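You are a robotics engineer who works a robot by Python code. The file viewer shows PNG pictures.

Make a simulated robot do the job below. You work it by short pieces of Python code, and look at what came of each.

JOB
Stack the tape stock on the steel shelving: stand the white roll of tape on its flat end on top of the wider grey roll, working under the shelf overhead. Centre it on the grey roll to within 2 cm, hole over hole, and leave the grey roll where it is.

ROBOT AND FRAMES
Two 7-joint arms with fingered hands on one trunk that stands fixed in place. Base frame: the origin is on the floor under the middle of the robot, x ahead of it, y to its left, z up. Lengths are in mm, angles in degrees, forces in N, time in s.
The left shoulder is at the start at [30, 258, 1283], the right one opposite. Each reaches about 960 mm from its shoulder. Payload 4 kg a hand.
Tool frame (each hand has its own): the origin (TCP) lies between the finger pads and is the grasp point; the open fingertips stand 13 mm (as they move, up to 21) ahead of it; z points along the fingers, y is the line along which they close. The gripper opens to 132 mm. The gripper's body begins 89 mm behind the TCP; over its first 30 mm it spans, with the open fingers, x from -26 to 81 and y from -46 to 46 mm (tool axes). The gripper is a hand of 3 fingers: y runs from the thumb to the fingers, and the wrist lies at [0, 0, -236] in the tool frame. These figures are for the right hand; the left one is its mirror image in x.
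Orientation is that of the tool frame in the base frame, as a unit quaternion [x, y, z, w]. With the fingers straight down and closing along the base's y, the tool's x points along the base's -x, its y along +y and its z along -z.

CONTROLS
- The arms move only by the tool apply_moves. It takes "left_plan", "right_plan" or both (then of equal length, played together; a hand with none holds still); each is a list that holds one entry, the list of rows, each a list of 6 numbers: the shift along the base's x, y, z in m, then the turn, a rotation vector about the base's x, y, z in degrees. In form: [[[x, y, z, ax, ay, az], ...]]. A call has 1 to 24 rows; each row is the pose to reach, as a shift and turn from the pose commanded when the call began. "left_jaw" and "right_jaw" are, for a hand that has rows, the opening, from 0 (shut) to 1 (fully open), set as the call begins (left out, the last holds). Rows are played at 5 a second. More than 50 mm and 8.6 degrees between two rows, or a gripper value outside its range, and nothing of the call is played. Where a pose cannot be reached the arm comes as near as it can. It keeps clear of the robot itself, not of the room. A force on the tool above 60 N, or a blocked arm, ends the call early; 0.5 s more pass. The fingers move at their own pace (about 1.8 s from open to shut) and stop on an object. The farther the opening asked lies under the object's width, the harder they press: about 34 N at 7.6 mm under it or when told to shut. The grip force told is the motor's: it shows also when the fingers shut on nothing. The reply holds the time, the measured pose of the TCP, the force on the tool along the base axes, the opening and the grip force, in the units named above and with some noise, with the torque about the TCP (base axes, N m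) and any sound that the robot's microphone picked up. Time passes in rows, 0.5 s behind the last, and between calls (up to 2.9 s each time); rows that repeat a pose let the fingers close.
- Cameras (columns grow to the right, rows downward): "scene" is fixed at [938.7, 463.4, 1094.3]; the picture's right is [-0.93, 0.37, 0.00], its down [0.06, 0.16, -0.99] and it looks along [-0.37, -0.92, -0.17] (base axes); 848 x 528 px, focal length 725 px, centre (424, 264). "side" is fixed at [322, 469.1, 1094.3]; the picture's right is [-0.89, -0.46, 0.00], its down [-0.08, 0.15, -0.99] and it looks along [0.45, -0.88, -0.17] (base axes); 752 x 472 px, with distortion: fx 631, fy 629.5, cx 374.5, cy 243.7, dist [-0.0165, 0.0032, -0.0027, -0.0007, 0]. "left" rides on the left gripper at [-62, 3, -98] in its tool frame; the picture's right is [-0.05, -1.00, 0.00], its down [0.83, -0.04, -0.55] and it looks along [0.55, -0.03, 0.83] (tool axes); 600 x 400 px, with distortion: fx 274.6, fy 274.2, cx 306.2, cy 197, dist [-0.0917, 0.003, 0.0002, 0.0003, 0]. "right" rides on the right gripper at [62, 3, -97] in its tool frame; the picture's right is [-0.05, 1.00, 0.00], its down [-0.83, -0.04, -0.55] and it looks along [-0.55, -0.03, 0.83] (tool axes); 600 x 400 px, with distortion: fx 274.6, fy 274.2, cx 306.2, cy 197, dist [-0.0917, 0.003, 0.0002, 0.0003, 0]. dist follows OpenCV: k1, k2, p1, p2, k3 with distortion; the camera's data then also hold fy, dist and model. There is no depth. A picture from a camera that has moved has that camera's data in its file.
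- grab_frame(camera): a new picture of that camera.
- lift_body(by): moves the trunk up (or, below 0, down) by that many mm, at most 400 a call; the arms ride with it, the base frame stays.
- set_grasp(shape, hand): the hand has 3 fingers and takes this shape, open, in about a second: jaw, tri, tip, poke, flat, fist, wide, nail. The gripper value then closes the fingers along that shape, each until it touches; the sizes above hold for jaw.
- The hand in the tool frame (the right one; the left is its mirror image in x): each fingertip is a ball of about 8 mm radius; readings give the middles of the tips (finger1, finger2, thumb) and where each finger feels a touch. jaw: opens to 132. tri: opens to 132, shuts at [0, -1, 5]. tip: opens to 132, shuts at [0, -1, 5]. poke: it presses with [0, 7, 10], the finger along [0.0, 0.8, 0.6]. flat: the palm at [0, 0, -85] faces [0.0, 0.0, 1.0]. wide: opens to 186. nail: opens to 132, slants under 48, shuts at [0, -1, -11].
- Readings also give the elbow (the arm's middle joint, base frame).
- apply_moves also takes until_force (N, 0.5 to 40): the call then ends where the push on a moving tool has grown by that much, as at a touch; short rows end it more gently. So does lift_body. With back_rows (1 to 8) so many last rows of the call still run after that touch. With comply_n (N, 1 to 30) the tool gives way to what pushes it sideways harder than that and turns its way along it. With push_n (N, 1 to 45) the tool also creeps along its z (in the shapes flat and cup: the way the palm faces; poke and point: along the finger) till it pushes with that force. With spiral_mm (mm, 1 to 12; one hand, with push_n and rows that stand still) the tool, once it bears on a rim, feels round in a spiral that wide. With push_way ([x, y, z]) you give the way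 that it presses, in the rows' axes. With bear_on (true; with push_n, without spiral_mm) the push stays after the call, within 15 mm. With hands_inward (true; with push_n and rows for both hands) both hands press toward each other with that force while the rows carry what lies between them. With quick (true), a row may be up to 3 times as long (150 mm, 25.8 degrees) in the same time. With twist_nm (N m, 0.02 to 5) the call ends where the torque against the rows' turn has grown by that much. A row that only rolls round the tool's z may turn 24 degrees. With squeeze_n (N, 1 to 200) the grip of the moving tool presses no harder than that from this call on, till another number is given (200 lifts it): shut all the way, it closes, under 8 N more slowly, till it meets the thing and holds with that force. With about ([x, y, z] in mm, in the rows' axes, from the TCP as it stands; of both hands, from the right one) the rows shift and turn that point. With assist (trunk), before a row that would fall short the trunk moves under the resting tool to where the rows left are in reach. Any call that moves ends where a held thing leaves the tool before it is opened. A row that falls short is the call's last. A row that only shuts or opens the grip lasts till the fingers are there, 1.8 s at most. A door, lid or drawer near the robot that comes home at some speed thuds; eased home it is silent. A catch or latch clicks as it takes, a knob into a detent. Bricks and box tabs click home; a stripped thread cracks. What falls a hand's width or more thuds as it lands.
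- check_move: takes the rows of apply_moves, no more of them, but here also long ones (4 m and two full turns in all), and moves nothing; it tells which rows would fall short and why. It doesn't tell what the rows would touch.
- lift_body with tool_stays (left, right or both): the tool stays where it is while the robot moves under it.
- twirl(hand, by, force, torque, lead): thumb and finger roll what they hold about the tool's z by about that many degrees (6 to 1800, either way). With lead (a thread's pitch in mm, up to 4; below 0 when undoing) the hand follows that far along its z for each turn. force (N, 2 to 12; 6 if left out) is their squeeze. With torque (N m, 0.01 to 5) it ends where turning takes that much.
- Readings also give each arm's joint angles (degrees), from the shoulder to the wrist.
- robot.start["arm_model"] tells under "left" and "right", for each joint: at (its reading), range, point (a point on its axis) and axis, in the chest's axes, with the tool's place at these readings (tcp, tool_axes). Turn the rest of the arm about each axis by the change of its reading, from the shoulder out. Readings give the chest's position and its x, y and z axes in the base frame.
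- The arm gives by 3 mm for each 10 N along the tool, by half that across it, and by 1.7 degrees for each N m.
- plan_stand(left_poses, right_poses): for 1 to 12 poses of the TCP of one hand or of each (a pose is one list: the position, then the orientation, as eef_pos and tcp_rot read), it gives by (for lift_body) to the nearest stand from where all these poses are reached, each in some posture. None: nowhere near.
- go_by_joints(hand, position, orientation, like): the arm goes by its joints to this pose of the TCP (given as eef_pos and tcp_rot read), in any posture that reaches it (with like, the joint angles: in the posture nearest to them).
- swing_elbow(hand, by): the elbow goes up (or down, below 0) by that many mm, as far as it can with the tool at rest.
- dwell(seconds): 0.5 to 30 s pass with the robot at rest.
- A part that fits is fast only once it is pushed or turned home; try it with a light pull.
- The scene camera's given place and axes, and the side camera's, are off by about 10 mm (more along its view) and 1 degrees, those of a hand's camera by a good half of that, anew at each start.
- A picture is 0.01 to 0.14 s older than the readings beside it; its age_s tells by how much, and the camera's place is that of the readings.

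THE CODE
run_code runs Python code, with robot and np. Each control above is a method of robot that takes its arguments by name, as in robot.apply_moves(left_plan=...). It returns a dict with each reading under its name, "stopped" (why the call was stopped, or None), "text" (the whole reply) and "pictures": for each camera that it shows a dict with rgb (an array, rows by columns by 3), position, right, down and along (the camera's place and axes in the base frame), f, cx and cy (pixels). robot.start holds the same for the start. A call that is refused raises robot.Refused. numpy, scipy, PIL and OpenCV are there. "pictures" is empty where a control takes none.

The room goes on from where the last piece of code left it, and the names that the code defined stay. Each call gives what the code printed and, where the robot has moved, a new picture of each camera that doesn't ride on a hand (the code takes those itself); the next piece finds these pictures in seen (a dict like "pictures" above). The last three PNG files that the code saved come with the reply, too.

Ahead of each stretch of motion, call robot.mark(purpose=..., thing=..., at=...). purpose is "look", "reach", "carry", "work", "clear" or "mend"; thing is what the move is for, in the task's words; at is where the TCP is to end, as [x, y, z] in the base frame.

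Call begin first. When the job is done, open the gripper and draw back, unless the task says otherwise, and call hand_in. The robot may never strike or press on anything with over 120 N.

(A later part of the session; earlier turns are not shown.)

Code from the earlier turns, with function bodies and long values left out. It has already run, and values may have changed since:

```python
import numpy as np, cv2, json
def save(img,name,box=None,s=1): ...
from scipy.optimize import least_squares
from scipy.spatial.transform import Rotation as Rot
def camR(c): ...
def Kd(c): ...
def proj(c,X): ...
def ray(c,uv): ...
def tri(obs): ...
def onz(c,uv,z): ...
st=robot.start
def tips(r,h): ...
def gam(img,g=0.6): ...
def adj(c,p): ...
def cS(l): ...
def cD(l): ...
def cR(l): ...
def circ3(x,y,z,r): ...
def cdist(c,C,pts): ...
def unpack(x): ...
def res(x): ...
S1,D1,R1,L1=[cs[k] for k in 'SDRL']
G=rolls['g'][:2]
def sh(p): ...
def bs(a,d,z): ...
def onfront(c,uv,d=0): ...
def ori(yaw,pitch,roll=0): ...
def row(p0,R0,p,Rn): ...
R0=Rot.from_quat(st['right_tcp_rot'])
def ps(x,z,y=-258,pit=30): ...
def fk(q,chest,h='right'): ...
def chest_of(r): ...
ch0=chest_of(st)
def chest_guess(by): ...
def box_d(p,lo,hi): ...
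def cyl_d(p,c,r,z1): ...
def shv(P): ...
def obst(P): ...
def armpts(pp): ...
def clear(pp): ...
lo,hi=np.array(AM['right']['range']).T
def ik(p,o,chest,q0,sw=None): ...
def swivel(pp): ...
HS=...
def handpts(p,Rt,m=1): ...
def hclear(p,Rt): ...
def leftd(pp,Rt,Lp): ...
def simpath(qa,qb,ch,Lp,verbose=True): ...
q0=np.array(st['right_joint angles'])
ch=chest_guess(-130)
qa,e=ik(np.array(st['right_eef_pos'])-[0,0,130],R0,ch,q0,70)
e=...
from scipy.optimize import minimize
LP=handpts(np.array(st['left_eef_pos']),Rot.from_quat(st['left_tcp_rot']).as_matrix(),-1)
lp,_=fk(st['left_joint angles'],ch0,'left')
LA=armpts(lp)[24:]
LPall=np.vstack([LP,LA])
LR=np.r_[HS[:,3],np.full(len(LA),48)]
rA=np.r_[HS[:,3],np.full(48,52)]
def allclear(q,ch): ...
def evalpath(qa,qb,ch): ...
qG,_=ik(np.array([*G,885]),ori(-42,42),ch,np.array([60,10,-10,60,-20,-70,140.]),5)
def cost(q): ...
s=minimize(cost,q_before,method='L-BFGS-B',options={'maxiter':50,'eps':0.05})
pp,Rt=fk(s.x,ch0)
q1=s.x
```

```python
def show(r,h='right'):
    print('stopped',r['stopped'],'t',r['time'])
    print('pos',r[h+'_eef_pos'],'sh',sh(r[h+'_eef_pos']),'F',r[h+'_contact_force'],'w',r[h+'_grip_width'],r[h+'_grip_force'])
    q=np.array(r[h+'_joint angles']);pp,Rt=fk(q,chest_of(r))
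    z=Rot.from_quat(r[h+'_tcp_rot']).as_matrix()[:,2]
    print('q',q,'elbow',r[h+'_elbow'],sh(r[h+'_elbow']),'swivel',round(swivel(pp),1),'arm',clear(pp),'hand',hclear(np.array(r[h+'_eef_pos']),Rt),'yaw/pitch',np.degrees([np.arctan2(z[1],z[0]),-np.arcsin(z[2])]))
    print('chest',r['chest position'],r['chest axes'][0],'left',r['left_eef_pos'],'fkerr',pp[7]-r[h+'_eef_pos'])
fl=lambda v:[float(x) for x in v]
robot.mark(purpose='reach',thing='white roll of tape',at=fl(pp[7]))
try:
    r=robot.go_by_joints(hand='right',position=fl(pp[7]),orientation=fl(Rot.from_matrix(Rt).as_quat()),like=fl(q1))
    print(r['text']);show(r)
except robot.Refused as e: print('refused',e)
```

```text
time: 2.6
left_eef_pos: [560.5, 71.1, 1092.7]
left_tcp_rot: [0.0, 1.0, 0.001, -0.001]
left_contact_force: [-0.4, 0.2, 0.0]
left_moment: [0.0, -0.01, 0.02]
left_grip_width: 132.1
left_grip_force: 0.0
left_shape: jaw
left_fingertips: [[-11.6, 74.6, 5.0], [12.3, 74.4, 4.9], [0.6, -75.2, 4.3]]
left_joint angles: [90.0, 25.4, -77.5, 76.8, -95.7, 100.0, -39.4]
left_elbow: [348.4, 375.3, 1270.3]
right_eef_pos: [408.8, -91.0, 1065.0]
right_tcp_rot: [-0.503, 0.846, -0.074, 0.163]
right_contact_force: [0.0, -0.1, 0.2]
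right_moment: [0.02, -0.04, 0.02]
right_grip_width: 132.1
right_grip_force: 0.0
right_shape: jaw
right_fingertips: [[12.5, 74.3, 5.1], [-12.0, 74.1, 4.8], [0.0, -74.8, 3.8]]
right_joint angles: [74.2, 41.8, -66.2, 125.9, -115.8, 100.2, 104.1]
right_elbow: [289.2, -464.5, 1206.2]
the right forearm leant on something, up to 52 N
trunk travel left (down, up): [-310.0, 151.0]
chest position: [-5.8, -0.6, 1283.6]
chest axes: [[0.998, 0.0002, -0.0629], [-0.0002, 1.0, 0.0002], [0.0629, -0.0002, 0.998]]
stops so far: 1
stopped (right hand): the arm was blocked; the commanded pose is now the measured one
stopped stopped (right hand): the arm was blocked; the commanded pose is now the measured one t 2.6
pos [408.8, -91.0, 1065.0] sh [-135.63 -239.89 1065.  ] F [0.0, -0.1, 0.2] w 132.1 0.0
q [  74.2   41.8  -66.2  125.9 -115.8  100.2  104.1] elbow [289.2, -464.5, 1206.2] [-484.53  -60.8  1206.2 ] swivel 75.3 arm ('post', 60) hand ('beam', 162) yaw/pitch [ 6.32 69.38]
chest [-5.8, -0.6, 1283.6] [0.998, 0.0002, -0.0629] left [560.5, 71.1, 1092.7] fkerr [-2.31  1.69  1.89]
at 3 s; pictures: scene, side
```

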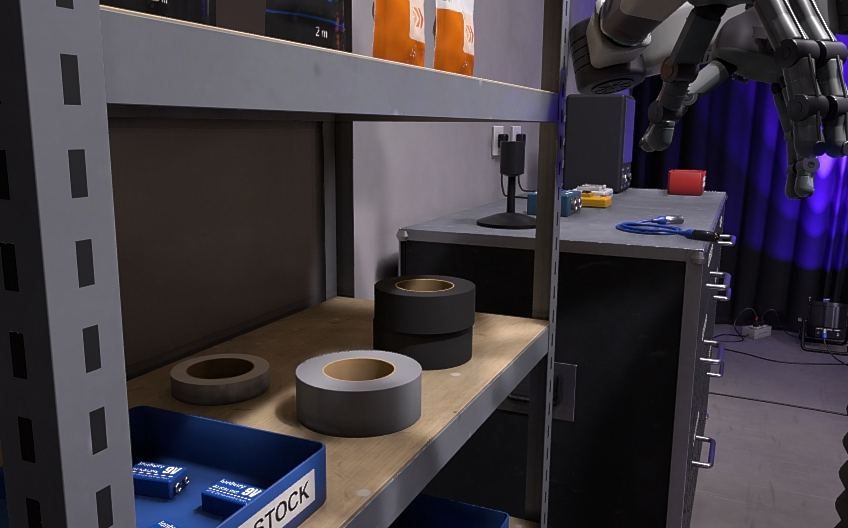

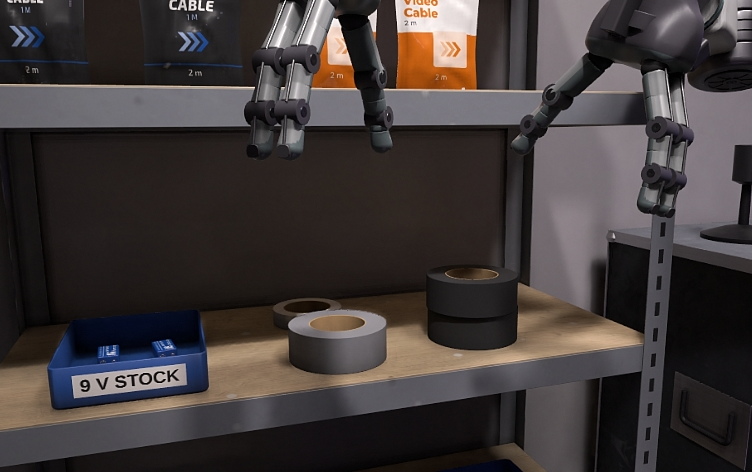

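```python
cur=r
qc=np.array(cur['right_joint angles']);chc=chest_of(cur)
ppc,Rc=fk(qc,chc)
for sw in range(75,5,-10):
    q,e=ik(ppc[7],Rot.from_matrix(Rc),chc,qc,sw);pp,Rt=fk(q,chc)
    print(sw,q,round(e,1),pp[3],clear(pp))
save(gam(seen['scene']['rgb']),'a.png',(520,0,848,220),4)
save(gam(seen['side']['rgb']),'b.png',(480,0,752,240),4)
Rn=robot.grab_frame(camera='right')['pictures']['right'];save(gam(Rn['rgb']),'c.png',s=2)
print(proj(S1,ppc))
```

```text
75 [  73.78   41.69  -65.77  125.92 -116.01  100.47  103.95] 0.0 [ 291.14 -461.78 1203.04] ('post', 61)
65 [  62.29   37.76  -54.24  126.56 -122.52  108.18   99.06] 0.0 [ 282.74 -445.13 1151.4 ] ('post', 77)
55 [  52.76   32.7   -44.66  127.42 -129.59  115.     93.18] 0.4 [ 270.44 -422.28 1105.48] ('post', 101)
45 [  50.11   32.23  -42.18  128.   -130.96  115.     91.3 ] 9.3 [ 263.25 -420.67 1094.68] ('post', 107)
35 [  47.26   31.59  -39.55  128.66 -132.52  115.     89.22] 18.1 [ 255.18 -418.28 1083.1 ] ('post', 115)
25 [  44.15   30.73  -36.73  129.44 -134.35  115.     86.87] 26.8 [ 245.91 -414.82 1070.47] ('post', 125)
15 [  40.65   29.54  -33.65  130.39 -136.61  115.     84.11] 35.4 [ 234.86 -409.77 1056.27] ('post', 136)
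[[926.75 -21.15]
 [871.51 -11.24]
 [786.6   11.84]
 [609.67  53.15]
 [628.01  19.21]
 [808.76 -68.52]
 [789.97 -15.01]
 [728.24 160.49]]
at 3 s; pictures: a.png, b.png, c.png
```

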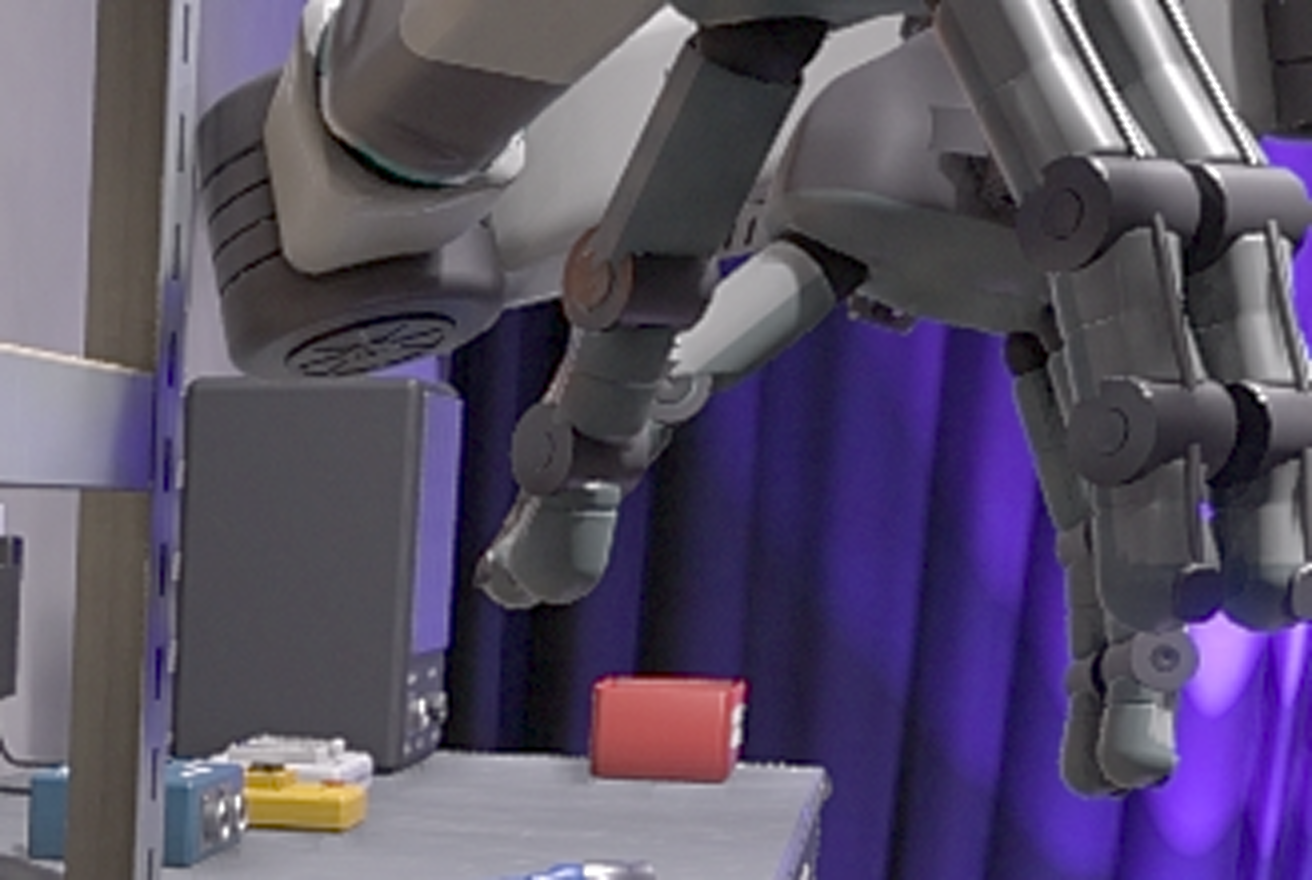

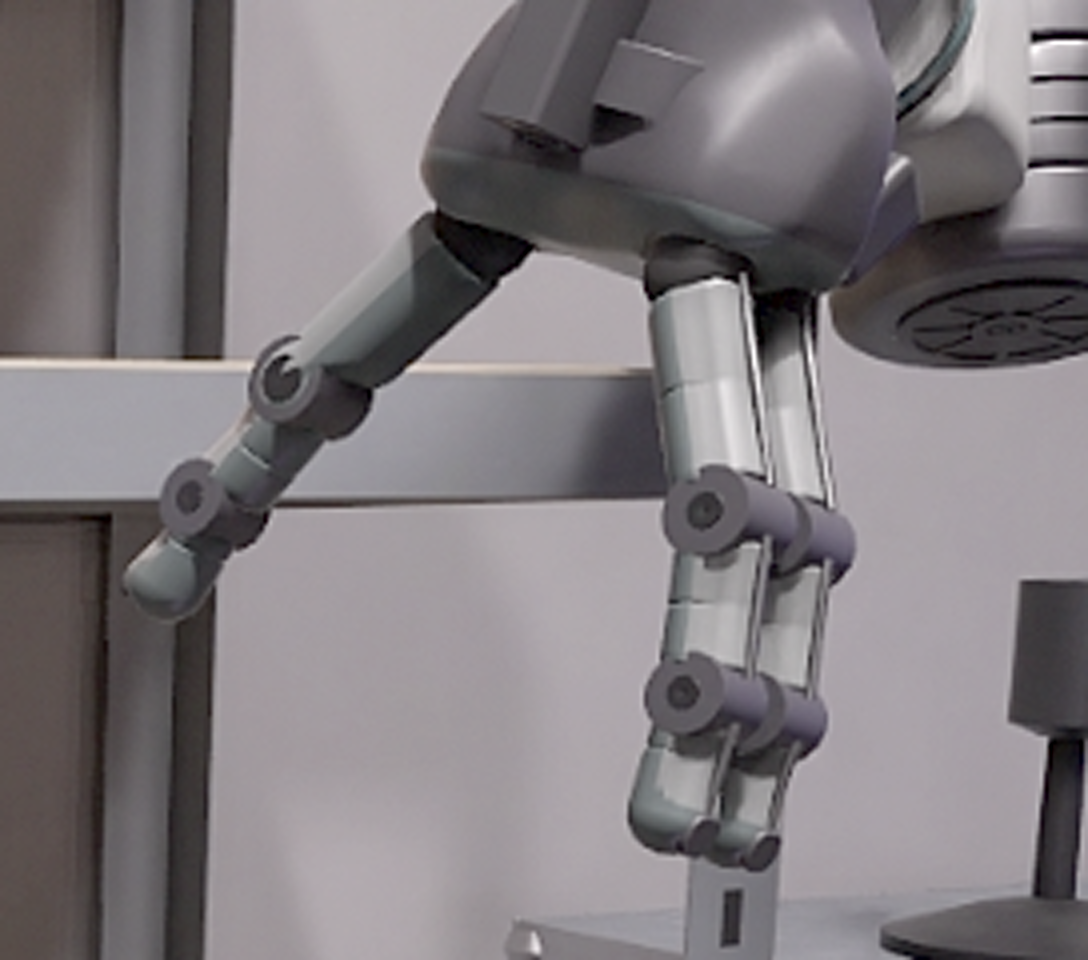

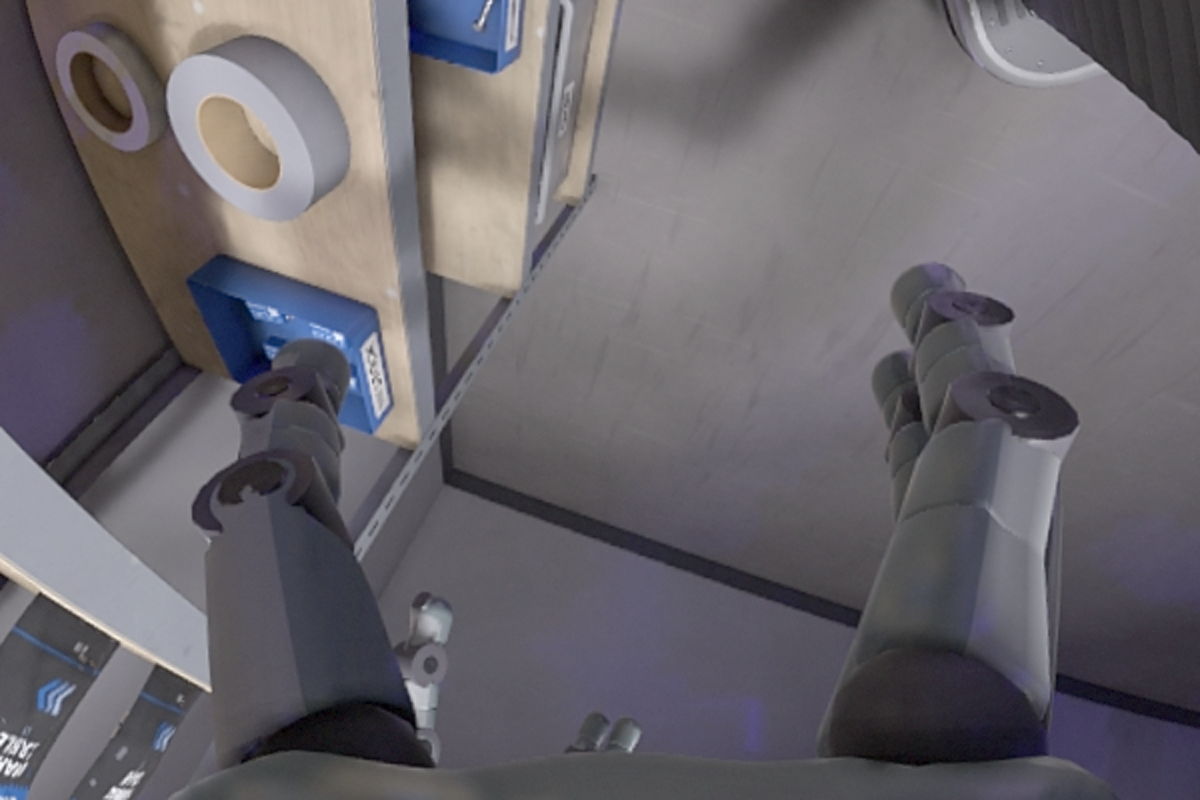

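```python
Rv1=Rn; cur1=cur
robot.mark(purpose='mend',thing='right elbow off the shelving post',at=fl(cur['right_eef_pos']))
r=robot.swing_elbow(hand='right',by=-90);print(r['text']);show(r);cur=r
```

```text
time: 3.8
left_eef_pos: [561.2, 71.3, 1093.1]
left_tcp_rot: [0.0, 1.0, 0.001, -0.001]
left_contact_force: [-0.3, 0.4, 0.7]
left_moment: [-0.03, -0.01, 0.04]
left_grip_width: 132.1
left_grip_force: 0.1
left_shape: jaw
left_fingertips: [[-11.6, 74.6, 5.0], [12.3, 74.4, 4.9], [0.6, -75.2, 4.3]]
left_joint angles: [90.1, 25.5, -77.4, 77.0, -95.7, 100.1, -39.3]
left_elbow: [350.2, 376.5, 1271.4]
right_eef_pos: [409.8, -90.6, 1066.3]
right_tcp_rot: [-0.503, 0.846, -0.072, 0.162]
right_contact_force: [0.7, -0.4, -0.3]
right_moment: [0.0, 0.02, 0.0]
right_grip_width: 132.1
right_grip_force: 0.1
right_shape: jaw
right_fingertips: [[12.5, 74.3, 5.1], [-12.0, 74.1, 4.8], [0.0, -74.8, 3.8]]
right_joint angles: [55.1, 33.8, -46.7, 127.1, -127.6, 113.6, 94.7]
right_elbow: [274.5, -426.7, 1116.3]
the right forearm leant on something, up to 7 N
trunk travel left (down, up): [-310.0, 151.0]
chest position: [-4.5, 0.9, 1284.0]
chest axes: [[0.998, 0.0, -0.0639], [0.0, 1.0, 0.0001], [0.0639, -0.0001, 0.998]]
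stops so far: 1
stopped None t 3.8
pos [409.8, -90.6, 1066.3] sh [-134.64 -239.47 1066.3 ] F [0.7, -0.4, -0.3] w 132.1 0.1
q [  55.1   33.8  -46.7  127.1 -127.6  113.6   94.7] elbow [274.5, -426.7, 1116.3] [-468.15  -97.9  1116.3 ] swivel 57.6 arm ('post', 95) hand ('beam', 161) yaw/pitch [ 6.77 69.58]
chest [-4.5, 0.9, 1284.0] [0.998, 0.0, -0.0639] left [561.2, 71.3, 1093.1] fkerr [-2.22  3.53  2.46]
at 4 s; pictures: scene, side
```

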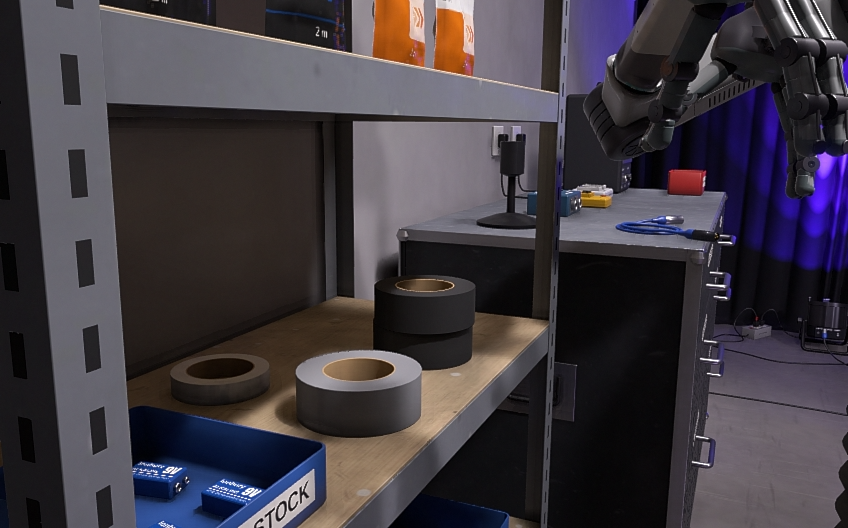

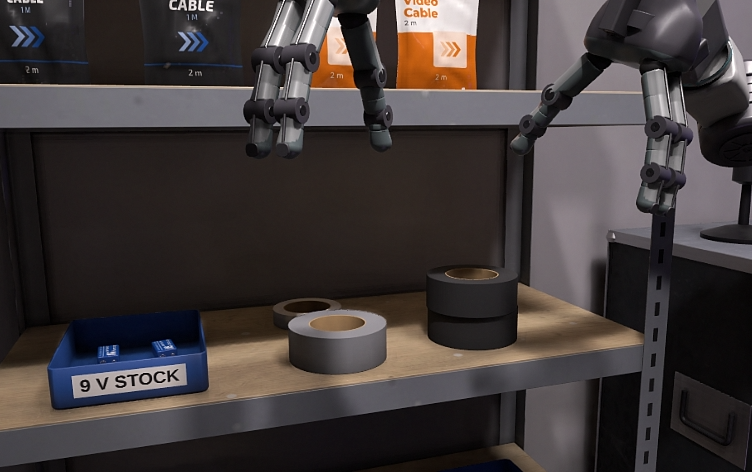

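```python
from scipy.spatial.transform import Slerp
def jac(q,ch):
    pp,Rt=fk(q,ch);J=np.zeros((6,7))
    for i in range(7):
        d=np.zeros(7);d[i]=.01;p2,R2=fk(q+d,ch)
        J[:3,i]=(p2[7]-pp[7])/.01;J[3:,i]=200*Rot.from_matrix(R2@Rt.T).as_rotvec()/.01
    return J,pp,Rt
def track(q,ch,poses,lam=0.15):
    out=[];q=q.copy();off=0
    for p,o in poses:
        for it in range(6):
            J,pp,Rt=jac(q,ch)
            e=np.r_[p-pp[7],200*Rot.from_matrix(o.as_matrix()@Rt.T).as_rotvec()]
            dq=J.T@np.linalg.solve(J@J.T+lam**2*np.eye(6),e*(0.4 if it<3 else 1))
            q=np.clip(q+dq,lo,hi)
        out.append(q.copy())
    return out
def report(qs,ch,step=1):
    for i,q in enumerate(qs):
        if i%step and i!=len(qs)-1: continue
        pp,Rt=fk(q,ch);z=Rt[:,2]
        print(i,np.round(q),'sw',round(swivel(pp)),'tcp',np.round(sh(pp[7])),'y/p',np.round(np.degrees([np.arctan2(z[1],z[0]),-np.arcsin(z[2])])),hclear(pp[7],Rt),clear(pp),'L',leftd(pp,Rt,cur['left_eef_pos']))
def jposes(qa,qb,ch,N):
    out=[]
    for t in np.linspace(0,1,N+1)[1:]:
        pp,Rt=fk(qa+(qb-qa)*t,ch);out.append((pp[7],Rot.from_matrix(Rt)))
    return out
qc=np.array(cur['right_joint angles']);chc=chest_of(cur)
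# posture in which the hand is in line with the forearm
def f(q4):
    pp,Rt=fk(np.r_[q4,-80,0,150],chc);return np.r_[pp[5]-[335,-205,960],swivel(pp)-15]
qX=np.r_[least_squares(f,[10,10,-10,100]).x,-80,0,150];print(qX,fk(qX,chc))
ps_=jposes(qc,qX,chc,18)
report([qc+(qX-qc)*t for t in np.linspace(0,1,7)],chc)
print();report(track(qc,chc,ps_),chc,2)
```

```text
[ -9.71  15.43 -18.88 103.28 -80.     0.   150.  ] (array([[  31.19, -182.3 , 1282.6 ],
       [  31.2 , -255.8 , 1282.68],
       [   8.82, -283.02, 1187.05],
       [ -15.05, -336.67,  954.56],
       [  95.3 , -299.06,  914.44],
       [ 335.  , -205.  ,  960.  ],
       [ 386.06, -184.94,  955.81],
       [ 554.4 , -118.81,  941.94]]), array([[-0.12,  0.35,  0.93],
       [ 0.49, -0.79,  0.36],
       [ 0.86,  0.5 , -0.08]]))
0 [  55.   34.  -47.  127. -128.  114.   95.] sw 58 tcp [-134. -244. 1069.] y/p [ 7. 69.] ('beam', 165) ('post', 95) L 132
1 [  44.   31.  -42.  123. -120.   95.  104.] sw 49 tcp [ -84. -315. 1051.] y/p [66. 62.] ('beam', 227) ('post', 126) L 109
2 [  33.   28.  -37.  119. -112.   76.  113.] sw 40 tcp [ -41. -361. 1064.] y/p [82. 41.] ('beam', 205) ('post', 160) L 119
3 [  23.   25.  -33.  115. -104.   57.  122.] sw 33 tcp [  -3. -359. 1088.] y/p [80. 19.] ('beam', 184) ('cab', 135) L 101
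4 [ 12.  22. -28. 111. -96.  38. 132.] sw 26 tcp [  20. -303. 1090.] y/p [67.  4.] ('beam', 168) ('cab', 103) L 38
5 [  1.  18. -24. 107. -88.  19. 141.] sw 20 tcp [  10. -210. 1043.] y/p [46. -2.] ('beam', 147) ('cab', 106) L 9
6 [-10.  15. -19. 103. -80.   0. 150.] sw 15 tcp [ -52. -117.  942.] y/p [21.  4.] ('beam', 121) ('cab', 131) L 154

0 [  51.   32.  -44.  126. -126.  108.   97.] sw 54 tcp [-116. -268. 1059.] y/p [31. 70.] ('beam', 189) ('post', 107) L 117
2 [  42.   29.  -40.  123. -122.   97.  102.] sw 46 tcp [ -84. -315. 1051.] y/p [66. 62.] ('beam', 227) ('post', 136) L 109
4 [  33.   25.  -35.  121. -117.   86.  108.] sw 38 tcp [ -55. -350. 1057.] y/p [80. 48.] ('beam', 212) ('post', 169) L 114
6 [  25.   20.  -30.  118. -113.   76.  113.] sw 29 tcp [ -27. -367. 1072.] y/p [83. 33.] ('beam', 198) ('cab', 154) L 122
8 [  16.   15.  -25.  116. -110.   66.  119.] sw 21 tcp [  -3. -359. 1088.] y/p [80. 19.] ('beam', 184) ('cab', 139) L 101
10 [   9.    9.  -20.  113. -106.   57.  125.] sw 12 tcp [  15. -327. 1094.] y/p [72.  8.] ('beam', 172) ('cab', 147) L 56
12 [   1.    4.  -14.  110. -104.   48.  131.] sw 3 tcp [  21. -274. 1081.] y/p [60.  0.] ('beam', 165) ('cab', 177) L 17
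14 [  -5.   -3.   -9.  107. -102.   39.  137.] sw -5 tcp [  10. -210. 1043.] y/p [46. -2.] ('beam', 147) ('cab', 215) L 9
16 [ -11.   -9.   -2.  105. -101.   29.  144.] sw -13 tcp [ -25. -146.  981.] y/p [30.  1.] ('beam', 108) ('beam', 240) L 113
17 [ -14.  -12.    1.  103. -101.   25.  149.] sw -16 tcp [ -52. -117.  942.] y/p [21.  4.] ('beam', 121) ('cab', 252) L 154
at 4 s; pictures: none, as the robot has not moved
```

```python
from scipy.interpolate import PchipInterpolator
pc=np.array(cur['right_eef_pos']);Rcur=Rot.from_quat(cur['right_tcp_rot'])
def ypr(o):
    z=o.as_matrix()[:,2];y,p=np.degrees([np.arctan2(z[1],z[0]),-np.arcsin(z[2])])
    return y,p,(ori(y,p).inv()*o).as_rotvec(degrees=True)[2]
print(ypr(Rcur))
def wpath(p0,o0,wps,maxp=42,maxa=8):
    K=np.array([np.r_[p0-236*o0.as_matrix()[:,2],ypr(o0)]]+wps,float)
    if K[0,5]>90:K[0,5]-=360
    t=np.r_[0,np.cumsum(np.maximum(np.linalg.norm(np.diff(K[:,:3],axis=0),axis=1)/maxp,np.linalg.norm(np.diff(K[:,3:],axis=0),axis=1)/maxa))]
    F=PchipInterpolator(t,K);T=np.linspace(0,t[-1],600);V=F(T)
    os_=[ori(*v[3:]) for v in V];Ps=np.array([v[:3]+236*o.as_matrix()[:,2] for v,o in zip(V,os_)])
    ds=np.r_[0,np.cumsum([max(np.linalg.norm(Ps[i+1]-Ps[i])/maxp,np.degrees((os_[i+1]*os_[i].inv()).magnitude())/maxa) for i in range(599)])]
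    N=int(np.ceil(ds[-1]));idx=[min(np.searchsorted(ds,s),599) for s in np.linspace(0,ds[-1],N+1)[1:]]
    return [(Ps[i],os_[i]) for i in idx]
def wr(p,yaw,pit,roll=0): return np.r_[np.array(p)-236*ori(yaw,pit).as_matrix()[:,2],yaw,pit,roll]
for wps in ([[325,-170,1080,25,30,-70],[335,-200,965,25,-8,-25],[350,-190,945,-5,-8,0],[440,-150,990,-30,15,0],wr([*G,900],-42,40)],
            [[325,-170,1080,35,30,-70],[335,-200,965,40,-10,-25],[350,-190,945,10,-12,0],[440,-150,990,-30,15,0],wr([*G,900],-42,40)],
            [[325,-170,1080,15,30,-70],[335,-200,965,10,-8,-25],[350,-190,945,-15,-8,0],[440,-150,990,-35,15,0],wr([*G,900],-42,40)]):
    ps_=wpath(pc,Rcur,wps);print(len(ps_));report(track(qc,chc,ps_),chc,2)
```

```text
(np.float64(6.771646391156539), np.float64(69.57890923839656), np.float64(125.30337565968712))
40
0 [  52.   34.  -45.  127. -129.  113.  101.] sw 56 tcp [-135. -239. 1060.] y/p [ 8. 69.] ('beam', 160) ('post', 99) L 145
2 [  48.   34.  -42.  128. -132.  111.  114.] sw 54 tcp [-134. -237. 1048.] y/p [11. 68.] ('beam', 161) ('post', 111) L 165
4 [  42.   35.  -39.  129. -136.  109.  126.] sw 51 tcp [-130. -232. 1035.] y/p [14. 66.] ('beam', 164) ('post', 125) L 151
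6 [  37.   34.  -36.  130. -141.  105.  138.] sw 48 tcp [-123. -226. 1021.] y/p [17. 63.] ('beam', 174) ('post', 139) L 127
8 [  30.   34.  -33.  131. -146.   99.  150.] sw 45 tcp [-114. -219. 1008.] y/p [19. 59.] ('beam', 189) ('post', 155) L 104
10 [  24.   33.  -29.  131. -150.   93.  161.] sw 41 tcp [-103. -211.  996.] y/p [21. 55.] ('beam', 190) ('cab', 131) L 84
12 [  17.   31.  -26.  131. -155.   85.  171.] sw 37 tcp [ -91. -203.  985.] y/p [23. 50.] ('beam', 180) ('cab', 108) L 71
14 [   6.   22.  -17.  131. -160.   78.  172.] sw 24 tcp [ -80. -195.  976.] y/p [24. 44.] ('beam', 175) ('cab', 90) L 69
16 [  -4.   10.  -10.  129. -163.   69.  172.] sw 8 tcp [ -70. -186.  969.] y/p [25. 38.] ('beam', 165) ('cab', 149) L 67
18 [ -10.   -1.   -4.  127. -160.   59.  172.] sw -4 tcp [ -61. -176.  963.] y/p [25. 32.] ('beam', 147) ('cab', 205) L 77
20 [ -13.   -7.   -1.  122. -152.   48.  172.] sw -11 tcp [ -52. -164.  964.] y/p [25. 24.] ('beam', 132) ('cab', 229) L 92
22 [ -14.   -5.   -2.  116. -135.   33.  169.] sw -8 tcp [ -43. -152.  977.] y/p [25. 12.] ('beam', 114) ('cab', 217) L 104
24 [-12.   8. -12. 109. -99.  11. 154.] sw 5 tcp [ -42. -142.  994.] y/p [25.  0.] ('beam', 98) ('cab', 166) L 121
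26 [-14.  -6.  -8. 105. -70.  21. 127.] sw -11 tcp [ -46. -135.  999.] y/p [25. -8.] ('beam', 91) ('cab', 240) L 113
28 [-13. -12.  -5. 102. -64.  18. 130.] sw -18 tcp [ -55. -103.  986.] y/p [17. -8.] ('beam', 90) ('beam', 262) L 112
30 [-12. -23.   2. 101. -58.  17. 122.] sw -31 tcp [-85. -52. 976.] y/p [ 4. -8.] ('black', 90) ('shelf', 254) L 144
32 [ -6. -23.   8. 102. -42.  11.  97.] sw -28 tcp [-143.   30.  980.] y/p [-8. -8.] ('black', 74) ('post', 209) L 228
34 [  8. -23.  22. 105. -43.  -0.  76.] sw -28 tcp [-241.  147. 1064.] y/p [-26. -10.] ('beam', -16) ('beam', 108) L 314
36 [ 39.  -6. -38.  83. 108. 115.   1.] sw 20 tcp [ -48.  -43. 1051.] y/p [-70.   9.] ('beam', 17) ('beam', 255) L -26
38 [ 33.  12. -26.  84. 152.  79. -27.] sw 30 tcp [-38.  82. 905.] y/p [-40.  33.] ('black', 24) ('beam', 136) L 73
39 [ 42.   6. -23.  70. 155.  79. -29.] sw 27 tcp [ -0.  96. 900.] y/p [-42.  40.] ('grey', 35) ('beam', 100) L 66
41
0 [  52.   34.  -45.  127. -129.  113.  101.] sw 56 tcp [-135. -240. 1060.] y/p [ 9. 69.] ('beam', 160) ('post', 99) L 144
2 [  47.   35.  -42.  128. -132.  111.  114.] sw 54 tcp [-133. -238. 1047.] y/p [13. 68.] ('beam', 162) ('post', 112) L 164
4 [  42.   35.  -39.  129. -136.  108.  126.] sw 51 tcp [-128. -234. 1033.] y/p [16. 66.] ('beam', 167) ('post', 126) L 152
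6 [  36.   35.  -36.  130. -141.  103.  138.] sw 48 tcp [-120. -229. 1019.] y/p [20. 63.] ('beam', 178) ('post', 141) L 129
8 [  29.   34.  -33.  131. -145.   97.  149.] sw 44 tcp [-110. -224. 1005.] y/p [23. 59.] ('beam', 195) ('cab', 152) L 106
10 [  22.   33.  -29.  131. -149.   90.  160.] sw 40 tcp [ -97. -219.  992.] y/p [26. 54.] ('beam', 192) ('cab', 126) L 85
12 [  15.   31.  -25.  130. -152.   81.  169.] sw 35 tcp [ -84. -215.  982.] y/p [29. 48.] ('beam', 185) ('cab', 103) L 71
14 [   6.   24.  -18.  129. -155.   73.  172.] sw 25 tcp [ -71. -212.  973.] y/p [31. 42.] ('beam', 182) ('cab', 86) L 64
16 [  -3.   13.  -11.  127. -154.   64.  172.] sw 12 tcp [ -58. -209.  966.] y/p [33. 36.] ('beam', 185) ('cab', 132) L 61
18 [  -9.    5.   -7.  124. -149.   56.  172.] sw 3 tcp [ -48. -207.  962.] y/p [35. 29.] ('beam', 173) ('cab', 175) L 62
20 [ -11.    3.   -6.  118. -135.   43.  170.] sw 1 tcp [ -36. -204.  970.] y/p [37. 18.] ('beam', 160) ('cab', 183) L 60
22 [ -12.    5.   -9.  112. -111.   30.  158.] sw 3 tcp [ -29. -200.  987.] y/p [38.  6.] ('beam', 148) ('cab', 177) L 62
24 [-13.  -1. -10. 107. -83.  31. 137.] sw -4 tcp [ -31. -197. 1003.] y/p [40. -5.] ('beam', 137) ('cab', 211) L 75
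26 [-13.  -5.  -8. 103. -74.  34. 139.] sw -10 tcp [ -33. -187. 1003.] y/p [ 38. -11.] ('beam', 129) ('cab', 235) L 98
28 [-13. -12.  -5. 101. -69.  29. 140.] sw -18 tcp [ -39. -139.  997.] y/p [ 26. -12.] ('beam', 102) ('shelf', 263) L 92
30 [-11. -23.   1. 100. -64.  25. 132.] sw -31 tcp [-58. -82. 993.] y/p [ 12. -12.] ('beam', 90) ('shelf', 257) L 101
32 [ -7. -23.   5.  99. -52.  14. 112.] sw -30 tcp [-97.  -8. 978.] y/p [-1. -8.] ('black', 75) ('shelf', 233) L 176
34 [  2. -23.  14. 100. -45.   3.  90.] sw -28 tcp [-168.   92.  997.] y/p [-16.  -5.] ('beam', 38) ('beam', 171) L 267
36 [ 29. -23.  39. 121. -71.   7.  64.] sw -35 tcp [-438.  127. 1356.] y/p [-51. -38.] ('beam', -35) ('post', 56) L 308
38 [ 14. -23.  10.  99. 123.  46. -57.] sw -26 tcp [-82.  78. 913.] y/p [-38.  25.] ('black', 0) ('beam', 164) L 115
40 [ 36. -23.  15.  75. 122.  61. -51.] sw -26 tcp [ -2.  98. 900.] y/p [-42.  40.] ('grey', 36) ('beam', 99) L 63
40
0 [  52.   34.  -45.  127. -129.  113.  101.] sw 56 tcp [-136. -239. 1061.] y/p [ 8. 69.] ('beam', 159) ('post', 99) L 145
2 [  48.   34.  -42.  128. -132.  112.  114.] sw 54 tcp [-135. -235. 1049.] y/p [10. 68.] ('beam', 159) ('post', 110) L 165
4 [  43.   35.  -40.  129. -137.  110.  127.] sw 51 tcp [-133. -229. 1036.] y/p [11. 67.] ('beam', 162) ('post', 123) L 151
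6 [  38.   34.  -37.  130. -141.  107.  139.] sw 48 tcp [-128. -222. 1024.] y/p [13. 64.] ('beam', 169) ('post', 137) L 128
8 [  32.   34.  -34.  131. -146.  103.  150.] sw 45 tcp [-121. -212. 1011.] y/p [13. 60.] ('beam', 182) ('post', 151) L 104
10 [  26.   33.  -30.  132. -152.   97.  162.] sw 42 tcp [-113. -201.  999.] y/p [14. 56.] ('beam', 187) ('cab', 139) L 86
12 [  19.   32.  -26.  132. -157.   91.  172.] sw 38 tcp [-104. -189.  989.] y/p [15. 52.] ('beam', 176) ('cab', 116) L 78
14 [   7.   21.  -17.  132. -164.   84.  172.] sw 23 tcp [ -94. -185.  980.] y/p [18. 47.] ('beam', 172) ('cab', 93) L 77
16 [  -3.    9.  -10.  132. -164.   75.  172.] sw 8 tcp [ -79. -191.  981.] y/p [24. 40.] ('beam', 167) ('cab', 149) L 64
18 [ -10.   -4.   -3.  130. -164.   64.  172.] sw -7 tcp [ -69. -172.  981.] y/p [23. 33.] ('beam', 136) ('cab', 222) L 74
20 [ -14.  -14.    2.  126. -164.   52.  172.] sw -19 tcp [ -70. -141.  966.] y/p [16. 28.] ('beam', 114) ('beam', 244) L 116
22 [ -15.  -15.    3.  121. -152.   38.  172.] sw -20 tcp [ -64. -120.  970.] y/p [14. 18.] ('beam', 97) ('beam', 243) L 126
24 [ -14.   -7.   -0.  114. -133.   20.  171.] sw -11 tcp [ -63. -104.  987.] y/p [13.  6.] ('beam', 74) ('cab', 225) L 133
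26 [  -8.   19.  -18.  107. -106.  -12.  172.] sw 19 tcp [ -69.  -89. 1000.] y/p [12. -5.] ('beam', 59) ('cab', 110) L 142
28 [  0.  33. -33. 103. -94. -32. 172.] sw 38 tcp [-79. -70. 991.] y/p [ 7. -8.] ('beam', 56) ('cab', 74) L 157
30 [  0.  31. -33. 100. -90. -42. 172.] sw 35 tcp [-104.  -37.  982.] y/p [-4. -8.] ('beam', 64) ('cab', 74) L 173
32 [ -1.  22. -28.  98. -88. -49. 172.] sw 25 tcp [-136.    1.  975.] y/p [-19.  -7.] ('beam', 79) ('cab', 95) L 194
34 [  1.   7. -20.  94. -79. -50. 172.] sw 7 tcp [-133.   33.  949.] y/p [-30.   5.] ('black', 41) ('cab', 162) L 201
36 [ 10.  -4. -16.  86. -67. -57. 162.] sw -4 tcp [-103.   55.  922.] y/p [-37.  19.] ('black', 7) ('beam', 196) L 136
38 [ 27. -13. -11.  68. -57. -65. 156.] sw -11 tcp [-38.  83. 904.] y/p [-41.  34.] ('black', 23) ('beam', 133) L 71
39 [ 37. -15.  -8.  56. -52. -66. 156.] sw -13 tcp [ -0.  96. 900.] y/p [-42.  40.] ('grey', 35) ('beam', 100) L 62
at 4 s; pictures: none, as the robot has not moved
```

```python
def qw(w,sw,j5,j6,j7,ch,g=(10,10,-10,100)):
    def f(q4):
        pp,Rt=fk(np.r_[q4,j5,j6,j7],ch);return np.r_[pp[5]-np.array(w),swivel(pp)-sw]
    return np.r_[least_squares(f,g).x,j5,j6,j7]
def qpath(Q,ch,maxp=42,maxa=8):
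    Q=np.array(Q);t=np.r_[0,np.cumsum(np.linalg.norm(np.diff(Q,axis=0),axis=1))]
    F=PchipInterpolator(t,Q);V=F(np.linspace(0,t[-1],300));fs=[fk(v,ch) for v in V]
    Ps=np.array([f[0][7] for f in fs]);os_=[Rot.from_matrix(f[1]) for f in fs]
    ds=np.r_[0,np.cumsum([max(np.linalg.norm(Ps[i+1]-Ps[i])/maxp,np.degrees((os_[i+1]*os_[i].inv()).magnitude())/maxa) for i in range(299)])]
    N=int(np.ceil(ds[-1]));idx=[min(np.searchsorted(ds,s),299) for s in np.linspace(0,ds[-1],N+1)[1:]]
    return [(Ps[i],os_[i]) for i in idx],[V[i] for i in idx]
qGe,_=ik(np.array([*G,910]),ori(-42,38),chc,np.array([30,0,-10,60,-40,-70,150.]),5)
Q=[qc,qw((320,-200,1070),38,-135,65,125,chc),qw((330,-225,930),22,-125,0,145,chc),qw((400,-120,950),18,-85,-45,150,chc),qGe]
ps_,qs_=qpath(Q,chc);print(len(ps_));report(qs_,chc,2);print();report(track(qc,chc,ps_),chc,2)
```

```text
35
0 [  48.   34.  -43.  127. -129.  110.   98.] sw 54 tcp [-134. -248. 1041.] y/p [18. 71.] ('beam', 172) ('post', 111) L 142
2 [  33.   35.  -37.  127. -132.  102.  105.] sw 47 tcp [-136. -257.  988.] y/p [42. 71.] ('beam', 196) ('post', 144) L 159
4 [  20.   36.  -31.  126. -133.   92.  111.] sw 42 tcp [-139. -263.  942.] y/p [55. 67.] ('beam', 199) ('cab', 122) L 169
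6 [   9.   36.  -25.  125. -135.   81.  117.] sw 39 tcp [-139. -263.  906.] y/p [58. 61.] ('beam', 189) ('cab', 99) L 188
8 [   1.   36.  -21.  123. -135.   68.  124.] sw 38 tcp [-129. -248.  888.] y/p [53. 52.] ('beam', 182) ('cab', 96) L 194
10 [  -3.   34.  -18.  120. -134.   53.  130.] sw 37 tcp [-105. -222.  891.] y/p [47. 41.] ('beam', 176) ('cab', 90) L 160
12 [  -6.   31.  -16.  116. -133.   41.  134.] sw 34 tcp [ -85. -196.  895.] y/p [41. 32.] ('shelf', 165) ('cab', 83) L 137
14 [  -8.   27.  -14.  111. -131.   28.  138.] sw 30 tcp [ -72. -163.  899.] y/p [34. 23.] ('shelf', 145) ('cab', 81) L 128
16 [ -10.   23.  -13.  107. -129.   16.  142.] sw 26 tcp [ -70. -129.  900.] y/p [27. 15.] ('shelf', 123) ('cab', 86) L 134
18 [ -11.   20.  -12.  102. -126.    2.  145.] sw 22 tcp [-80. -90. 901.] y/p [17.  8.] ('shelf', 93) ('cab', 96) L 164
20 [  -9.   18.  -16.   98. -118.  -13.  147.] sw 19 tcp [-81. -67. 919.] y/p [ 8. -0.] ('shelf', 85) ('cab', 109) L 182
22 [  -4.   16.  -23.   95. -107.  -26.  148.] sw 17 tcp [-60. -68. 944.] y/p [ 2. -5.] ('beam', 94) ('cab', 120) L 151
24 [  3.  15. -31.  91. -93. -38. 149.] sw 17 tcp [-39. -55. 958.] y/p [-6. -5.] ('beam', 79) ('cab', 123) L 113
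26 [ 10.  13. -33.  86. -81. -48. 151.] sw 18 tcp [-39.  -6. 958.] y/p [-17.  -1.] ('beam', 82) ('cab', 138) L 113
28 [ 17.   9. -33.  81. -70. -56. 153.] sw 17 tcp [-41.  41. 948.] y/p [-26.   6.] ('grey', 63) ('cab', 169) L 132
30 [ 24.   5. -32.  74. -59. -63. 156.] sw 14 tcp [-34.  74. 934.] y/p [-34.  15.] ('black', 53) ('beam', 184) L 94
32 [ 31.   0. -29.  67. -48. -69. 159.] sw 10 tcp [-21.  92. 921.] y/p [-39.  26.] ('black', 44) ('beam', 143) L 67
34 [ 38.  -5. -25.  59. -38. -73. 163.] sw 5 tcp [ -0.  96. 910.] y/p [-42.  38.] ('grey', 45) ('beam', 102) L 60

0 [  49.   35.  -45.  127. -128.  109.   99.] sw 55 tcp [-134. -248. 1041.] y/p [18. 71.] ('beam', 172) ('post', 106) L 142
2 [  38.   39.  -42.  126. -128.   98.  108.] sw 52 tcp [-136. -257.  988.] y/p [42. 71.] ('beam', 196) ('post', 128) L 159
4 [  27.   41.  -38.  125. -129.   87.  116.] sw 50 tcp [-139. -263.  942.] y/p [55. 67.] ('beam', 199) ('post', 142) L 169
6 [  17.   43.  -34.  124. -130.   75.  124.] sw 49 tcp [-139. -263.  906.] y/p [58. 61.] ('beam', 189) ('cab', 132) L 188
8 [   8.   44.  -29.  123. -132.   62.  131.] sw 48 tcp [-129. -248.  888.] y/p [53. 52.] ('beam', 182) ('cab', 124) L 194
10 [   2.   41.  -24.  120. -134.   49.  137.] sw 45 tcp [-105. -222.  891.] y/p [47. 41.] ('beam', 176) ('cab', 110) L 160
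12 [  -3.   37.  -20.  116. -134.   38.  141.] sw 41 tcp [ -85. -196.  895.] y/p [41. 32.] ('shelf', 165) ('cab', 91) L 137
14 [  -6.   31.  -17.  112. -133.   26.  145.] sw 35 tcp [ -72. -163.  899.] y/p [34. 23.] ('shelf', 145) ('cab', 77) L 128
16 [  -9.   26.  -14.  107. -132.   15.  147.] sw 29 tcp [ -70. -129.  900.] y/p [27. 15.] ('shelf', 123) ('cab', 80) L 134
18 [ -10.   20.  -12.  103. -131.    3.  150.] sw 23 tcp [-80. -90. 901.] y/p [17.  8.] ('shelf', 93) ('cab', 94) L 164
20 [ -10.   15.  -12.   99. -129.   -9.  155.] sw 16 tcp [-81. -67. 919.] y/p [ 8. -0.] ('shelf', 85) ('cab', 121) L 182
22 [  -8.    7.  -13.   97. -127.  -16.  159.] sw 6 tcp [-60. -68. 944.] y/p [ 2. -5.] ('beam', 94) ('cab', 163) L 151
24 [  -5.   -3.  -11.   93. -123.  -19.  161.] sw -7 tcp [-39. -55. 958.] y/p [-6. -5.] ('beam', 79) ('cab', 221) L 113
26 [   0.  -14.   -3.   88. -118.  -21.  158.] sw -18 tcp [-39.  -6. 958.] y/p [-17.  -1.] ('beam', 82) ('beam', 261) L 113
28 [   9.  -23.    6.   81. -112.  -25.  154.] sw -28 tcp [-46.  47. 948.] y/p [-27.   6.] ('grey', 60) ('beam', 221) L 137
30 [ 18. -23.   8.  73. -97. -36. 149.] sw -28 tcp [-54.  93. 935.] y/p [-35.  14.] ('black', 47) ('beam', 174) L 114
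32 [ 28. -23.   8.  64. -83. -48. 149.] sw -28 tcp [-40. 111. 922.] y/p [-41.  25.] ('black', 30) ('beam', 133) L 86
34 [ 37. -23.  10.  56. -70. -58. 152.] sw -29 tcp [-19. 115. 910.] y/p [-44.  37.] ('black', 39) ('beam', 91) L 70
at 4 s; pictures: none, as the robot has not moved
```

```python
Q=[qc,qw((320,-165,1070),38,-135,65,125,chc),qw((335,-195,935),22,-125,0,145,chc),qw((405,-125,950),18,-85,-45,150,chc),qGe]
ps_,qs_=qpath(Q,chc);print(len(ps_));report(qs_,chc,2)
for i in (1,3,6,9,12,16,19):
    out=[]
    for sw in (15,30,45,60,75):
        q,e=ik(ps_[i][0],ps_[i][1],chc,qs_[i],sw);out.append((sw,clear(fk(q,chc)[0]),round(e)))
    print(i,out)
def rows(poses,r=None):
    r=r or cur
    p0=np.array(r['right_eef_pos']);o0=Rot.from_quat(r['right_tcp_rot'])
    return [row(p0,o0,p,o) for p,o in poses]
print(robot.check_move(right_plan=[rows(ps_[:24])])['text'])
sub=ps_[1::2]
print(robot.check_move(right_plan=[rows(sub)])['text'])
```

```text
35
0 [  48.   34.  -44.  127. -129.  109.   99.] sw 54 tcp [-131. -253. 1037.] y/p [20. 71.] ('beam', 177) ('post', 111) L 141
2 [  35.   35.  -40.  126. -132.  100.  106.] sw 48 tcp [-128. -272.  982.] y/p [44. 70.] ('beam', 211) ('post', 144) L 158
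4 [  23.   35.  -36.  125. -134.   89.  113.] sw 43 tcp [-125. -288.  935.] y/p [58. 65.] ('beam', 217) ('cab', 128) L 165
6 [  13.   35.  -32.  123. -135.   77.  119.] sw 39 tcp [-117. -294.  901.] y/p [62. 58.] ('beam', 211) ('cab', 101) L 180
8 [   6.   35.  -29.  121. -135.   64.  126.] sw 38 tcp [-101. -282.  888.] y/p [57. 49.] ('beam', 204) ('cab', 93) L 191
10 [   2.   33.  -25.  118. -134.   50.  131.] sw 36 tcp [ -76. -260.  890.] y/p [52. 39.] ('beam', 199) ('cab', 87) L 160
12 [  -2.   31.  -23.  114. -133.   38.  135.] sw 33 tcp [ -56. -233.  895.] y/p [46. 30.] ('beam', 199) ('cab', 82) L 129
14 [  -4.   27.  -20.  110. -131.   25.  139.] sw 29 tcp [ -43. -198.  901.] y/p [39. 21.] ('shelf', 180) ('cab', 83) L 110
16 [  -6.   23.  -19.  105. -128.   12.  143.] sw 25 tcp [ -41. -158.  905.] y/p [30. 13.] ('shelf', 153) ('cab', 90) L 108
18 [  -7.   20.  -18.  101. -125.   -1.  145.] sw 22 tcp [ -48. -118.  913.] y/p [20.  5.] ('shelf', 123) ('cab', 101) L 127
20 [  -5.   18.  -21.   97. -117.  -15.  147.] sw 19 tcp [-48. -94. 934.] y/p [11. -2.] ('beam', 113) ('cab', 111) L 141
22 [  -1.   17.  -26.   94. -106.  -27.  148.] sw 18 tcp [-41. -75. 955.] y/p [ 3. -6.] ('beam', 88) ('cab', 118) L 132
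24 [  5.  15. -31.  90. -93. -39. 149.] sw 18 tcp [-37. -46. 963.] y/p [-7. -5.] ('beam', 72) ('cab', 123) L 110
26 [ 10.  12. -32.  86. -81. -48. 151.] sw 18 tcp [-43.   1. 956.] y/p [-17.  -1.] ('grey', 78) ('cab', 139) L 119
28 [ 16.   9. -32.  80. -70. -56. 153.] sw 16 tcp [-47.  45. 943.] y/p [-27.   7.] ('grey', 57) ('cab', 168) L 137
30 [ 23.   5. -31.  74. -59. -63. 156.] sw 14 tcp [-42.  76. 929.] y/p [-35.  16.] ('black', 44) ('beam', 186) L 101
32 [ 30.   0. -29.  67. -49. -69. 159.] sw 10 tcp [-26.  94. 917.] y/p [-40.  26.] ('black', 37) ('beam', 143) L 71
34 [ 38.  -5. -25.  59. -38. -73. 163.] sw 5 tcp [ -0.  96. 910.] y/p [-42.  38.] ('grey', 45) ('beam', 102) L 60
1 [(15, ('cab', 145), 13), (30, ('cab', 158), 2), (45, ('post', 148), 0), (60, ('post', 102), 0), (75, ('post', 72), 0)]
3 [(15, ('cab', 135), 0), (30, ('cab', 116), 0), (45, ('cab', 147), 0), (60, ('post', 115), 0), (75, ('post', 82), 0)]
6 [(15, ('cab', 118), 0), (30, ('cab', 82), 0), (45, ('cab', 118), 0), (60, ('post', 131), 0), (75, ('post', 97), 0)]
9 [(15, ('cab', 123), 0), (30, ('cab', 85), 0), (45, ('cab', 111), 0), (60, ('post', 142), 0), (75, ('post', 105), 0)]
12 [(15, ('cab', 123), 0), (30, ('cab', 84), 0), (45, ('cab', 103), 0), (60, ('cab', 148), 0), (75, ('post', 128), 10)]
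16 [(15, ('cab', 125), 0), (30, ('cab', 80), 0), (45, ('cab', 79), 8), (60, ('cab', 87), 20), (75, ('cab', 100), 31)]
19 [(15, ('cab', 119), 1), (30, ('cab', 80), 0), (45, ('cab', 81), 0), (60, ('cab', 114), 0), (75, ('post', 128), 0)]
right hand would fall short: row 24 (row 24: joint 3, 7 at its end (1 is at the shoulder); short by 11.0 mm and 241.0 degrees; another posture of the arm reaches the last pose; with assist the robot looks for a place from which the rows are in reach)
right fingertips at the last pose, as now bent (base frame): [[599.0, -180.0, 1029.0], [600.0, -200.0, 1015.0], [614.0, -104.0, 902.0]]
right hand would fall short: row 12, 13, 14 (row 12: joint 3, 7 at its end (1 is at the shoulder); short by 21.0 mm and 237.0 degrees; another posture of the arm reaches the last pose; with assist the robot looks for a place from which the rows are in reach)
right fingertips at the last pose, as now bent (base frame): [[694.0, -306.0, 926.0], [683.0, -299.0, 906.0], [781.0, -186.0, 906.0]]
at 4 s; pictures: scene, side
```

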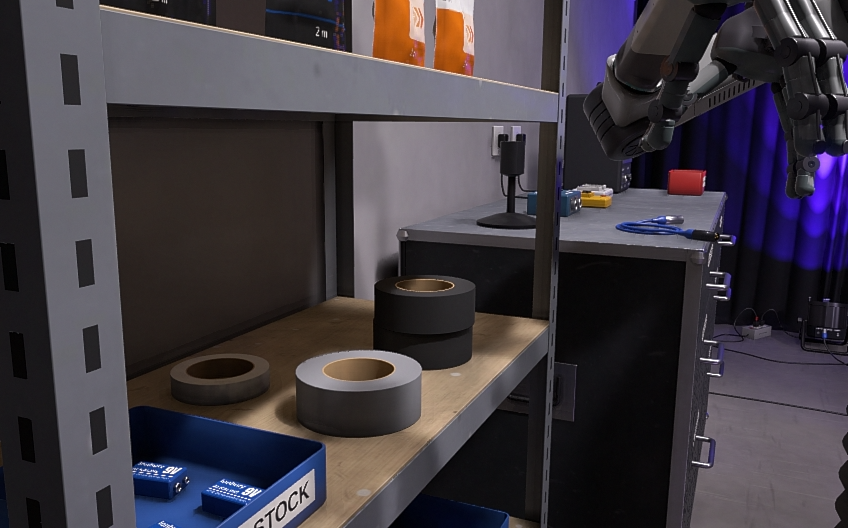

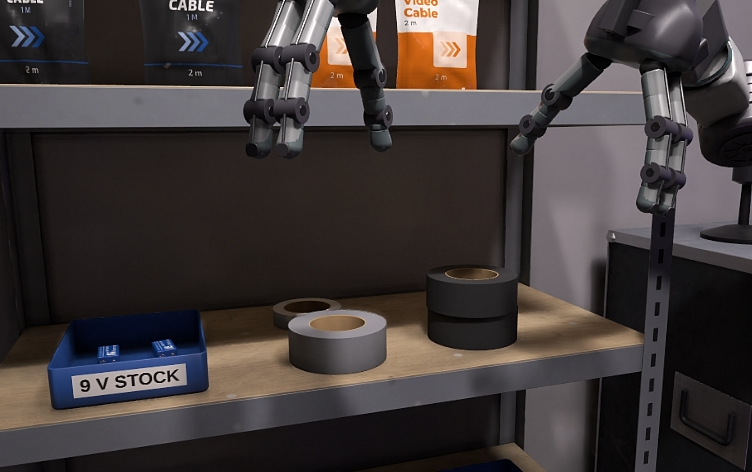

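```python
def rows(poses,r=None):
    r=r or cur
    p0=np.array(r['right_eef_pos']);o0=Rot.from_quat(r['right_tcp_rot'])
    out=[];prev=np.zeros(3)
    for p,o in poses:
        rw=np.array(row(p0,o0,p,o));v=rw[3:];a=np.linalg.norm(v)
        if a>1e-6:
            alt=v/a*(a-360)
            if np.linalg.norm(alt-prev)<np.linalg.norm(v-prev): rw[3:]=alt
        prev=rw[3:];out.append(fl(rw))
    return out
def chk(poses): return robot.check_move(right_plan=[rows(poses)])['text'].split('\nright fingertips')[0]
print(chk(ps_[:24]))
print(chk(sub))
def rolled(ps,a): return (ps[0],ps[1]*Rot.from_rotvec([0,0,np.radians(a)]))
for k in (6,12,18,22,26,34):
    base=ps_[k%2:k+1:2]
    print(k,qs_[k][[4,5,6]],[(a,chk(base+[rolled(ps_[k],a)])[:140]) for a in (30,60)])
```

```text
every row is in reach
right hand would fall short: row 15 (row 15: the arm would meet the robot's body; short by 34.0 mm and 15.0 degrees; another posture of the arm reaches the last pose; with assist the robot looks for a place from which the rows are in reach)
6 [-134.72   76.7   119.49] [(30, 'every row is in reach'), (60, 'every row is in reach')]
12 [-132.83   37.95  135.22] [(30, 'every row is in reach'), (60, 'every row is in reach')]
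18 [-124.63   -1.19  145.18] [(30, 'every row is in reach'), (60, 'right hand would fall short: row 11 (row 11: joint 7 at its end (1 is at the shoulder); short by 0.0 mm and 13.0 degrees; another posture of')]
22 [-105.67  -27.29  147.81] [(30, 'every row is in reach'), (60, 'right hand would fall short: row 13 (row 13: joint 7 at its end (1 is at the shoulder); short by 1.0 mm and 47.0 degrees; another posture of')]
26 [-81.26 -47.93 150.67] [(30, 'right hand would fall short: row 15 (row 15: joint 7 at its end (1 is at the shoulder); short by 0.0 mm and 10.0 degrees; another posture of'), (60, 'right hand would fall short: row 15 (row 15: joint 7 at its end (1 is at the shoulder); short by 0.0 mm and 66.0 degrees; another posture of')]
34 [-38.25 -73.18 162.71] [(30, "right hand would fall short: row 14, 19 (row 14: the arm would meet the robot's body; short by 7.0 mm and 2.0 degrees; another posture of th"), (60, "right hand would fall short: row 14, 19 (row 14: the arm would meet the robot's body; short by 7.0 mm and 2.0 degrees; another posture of th")]
at 4 s; pictures: scene, side
```

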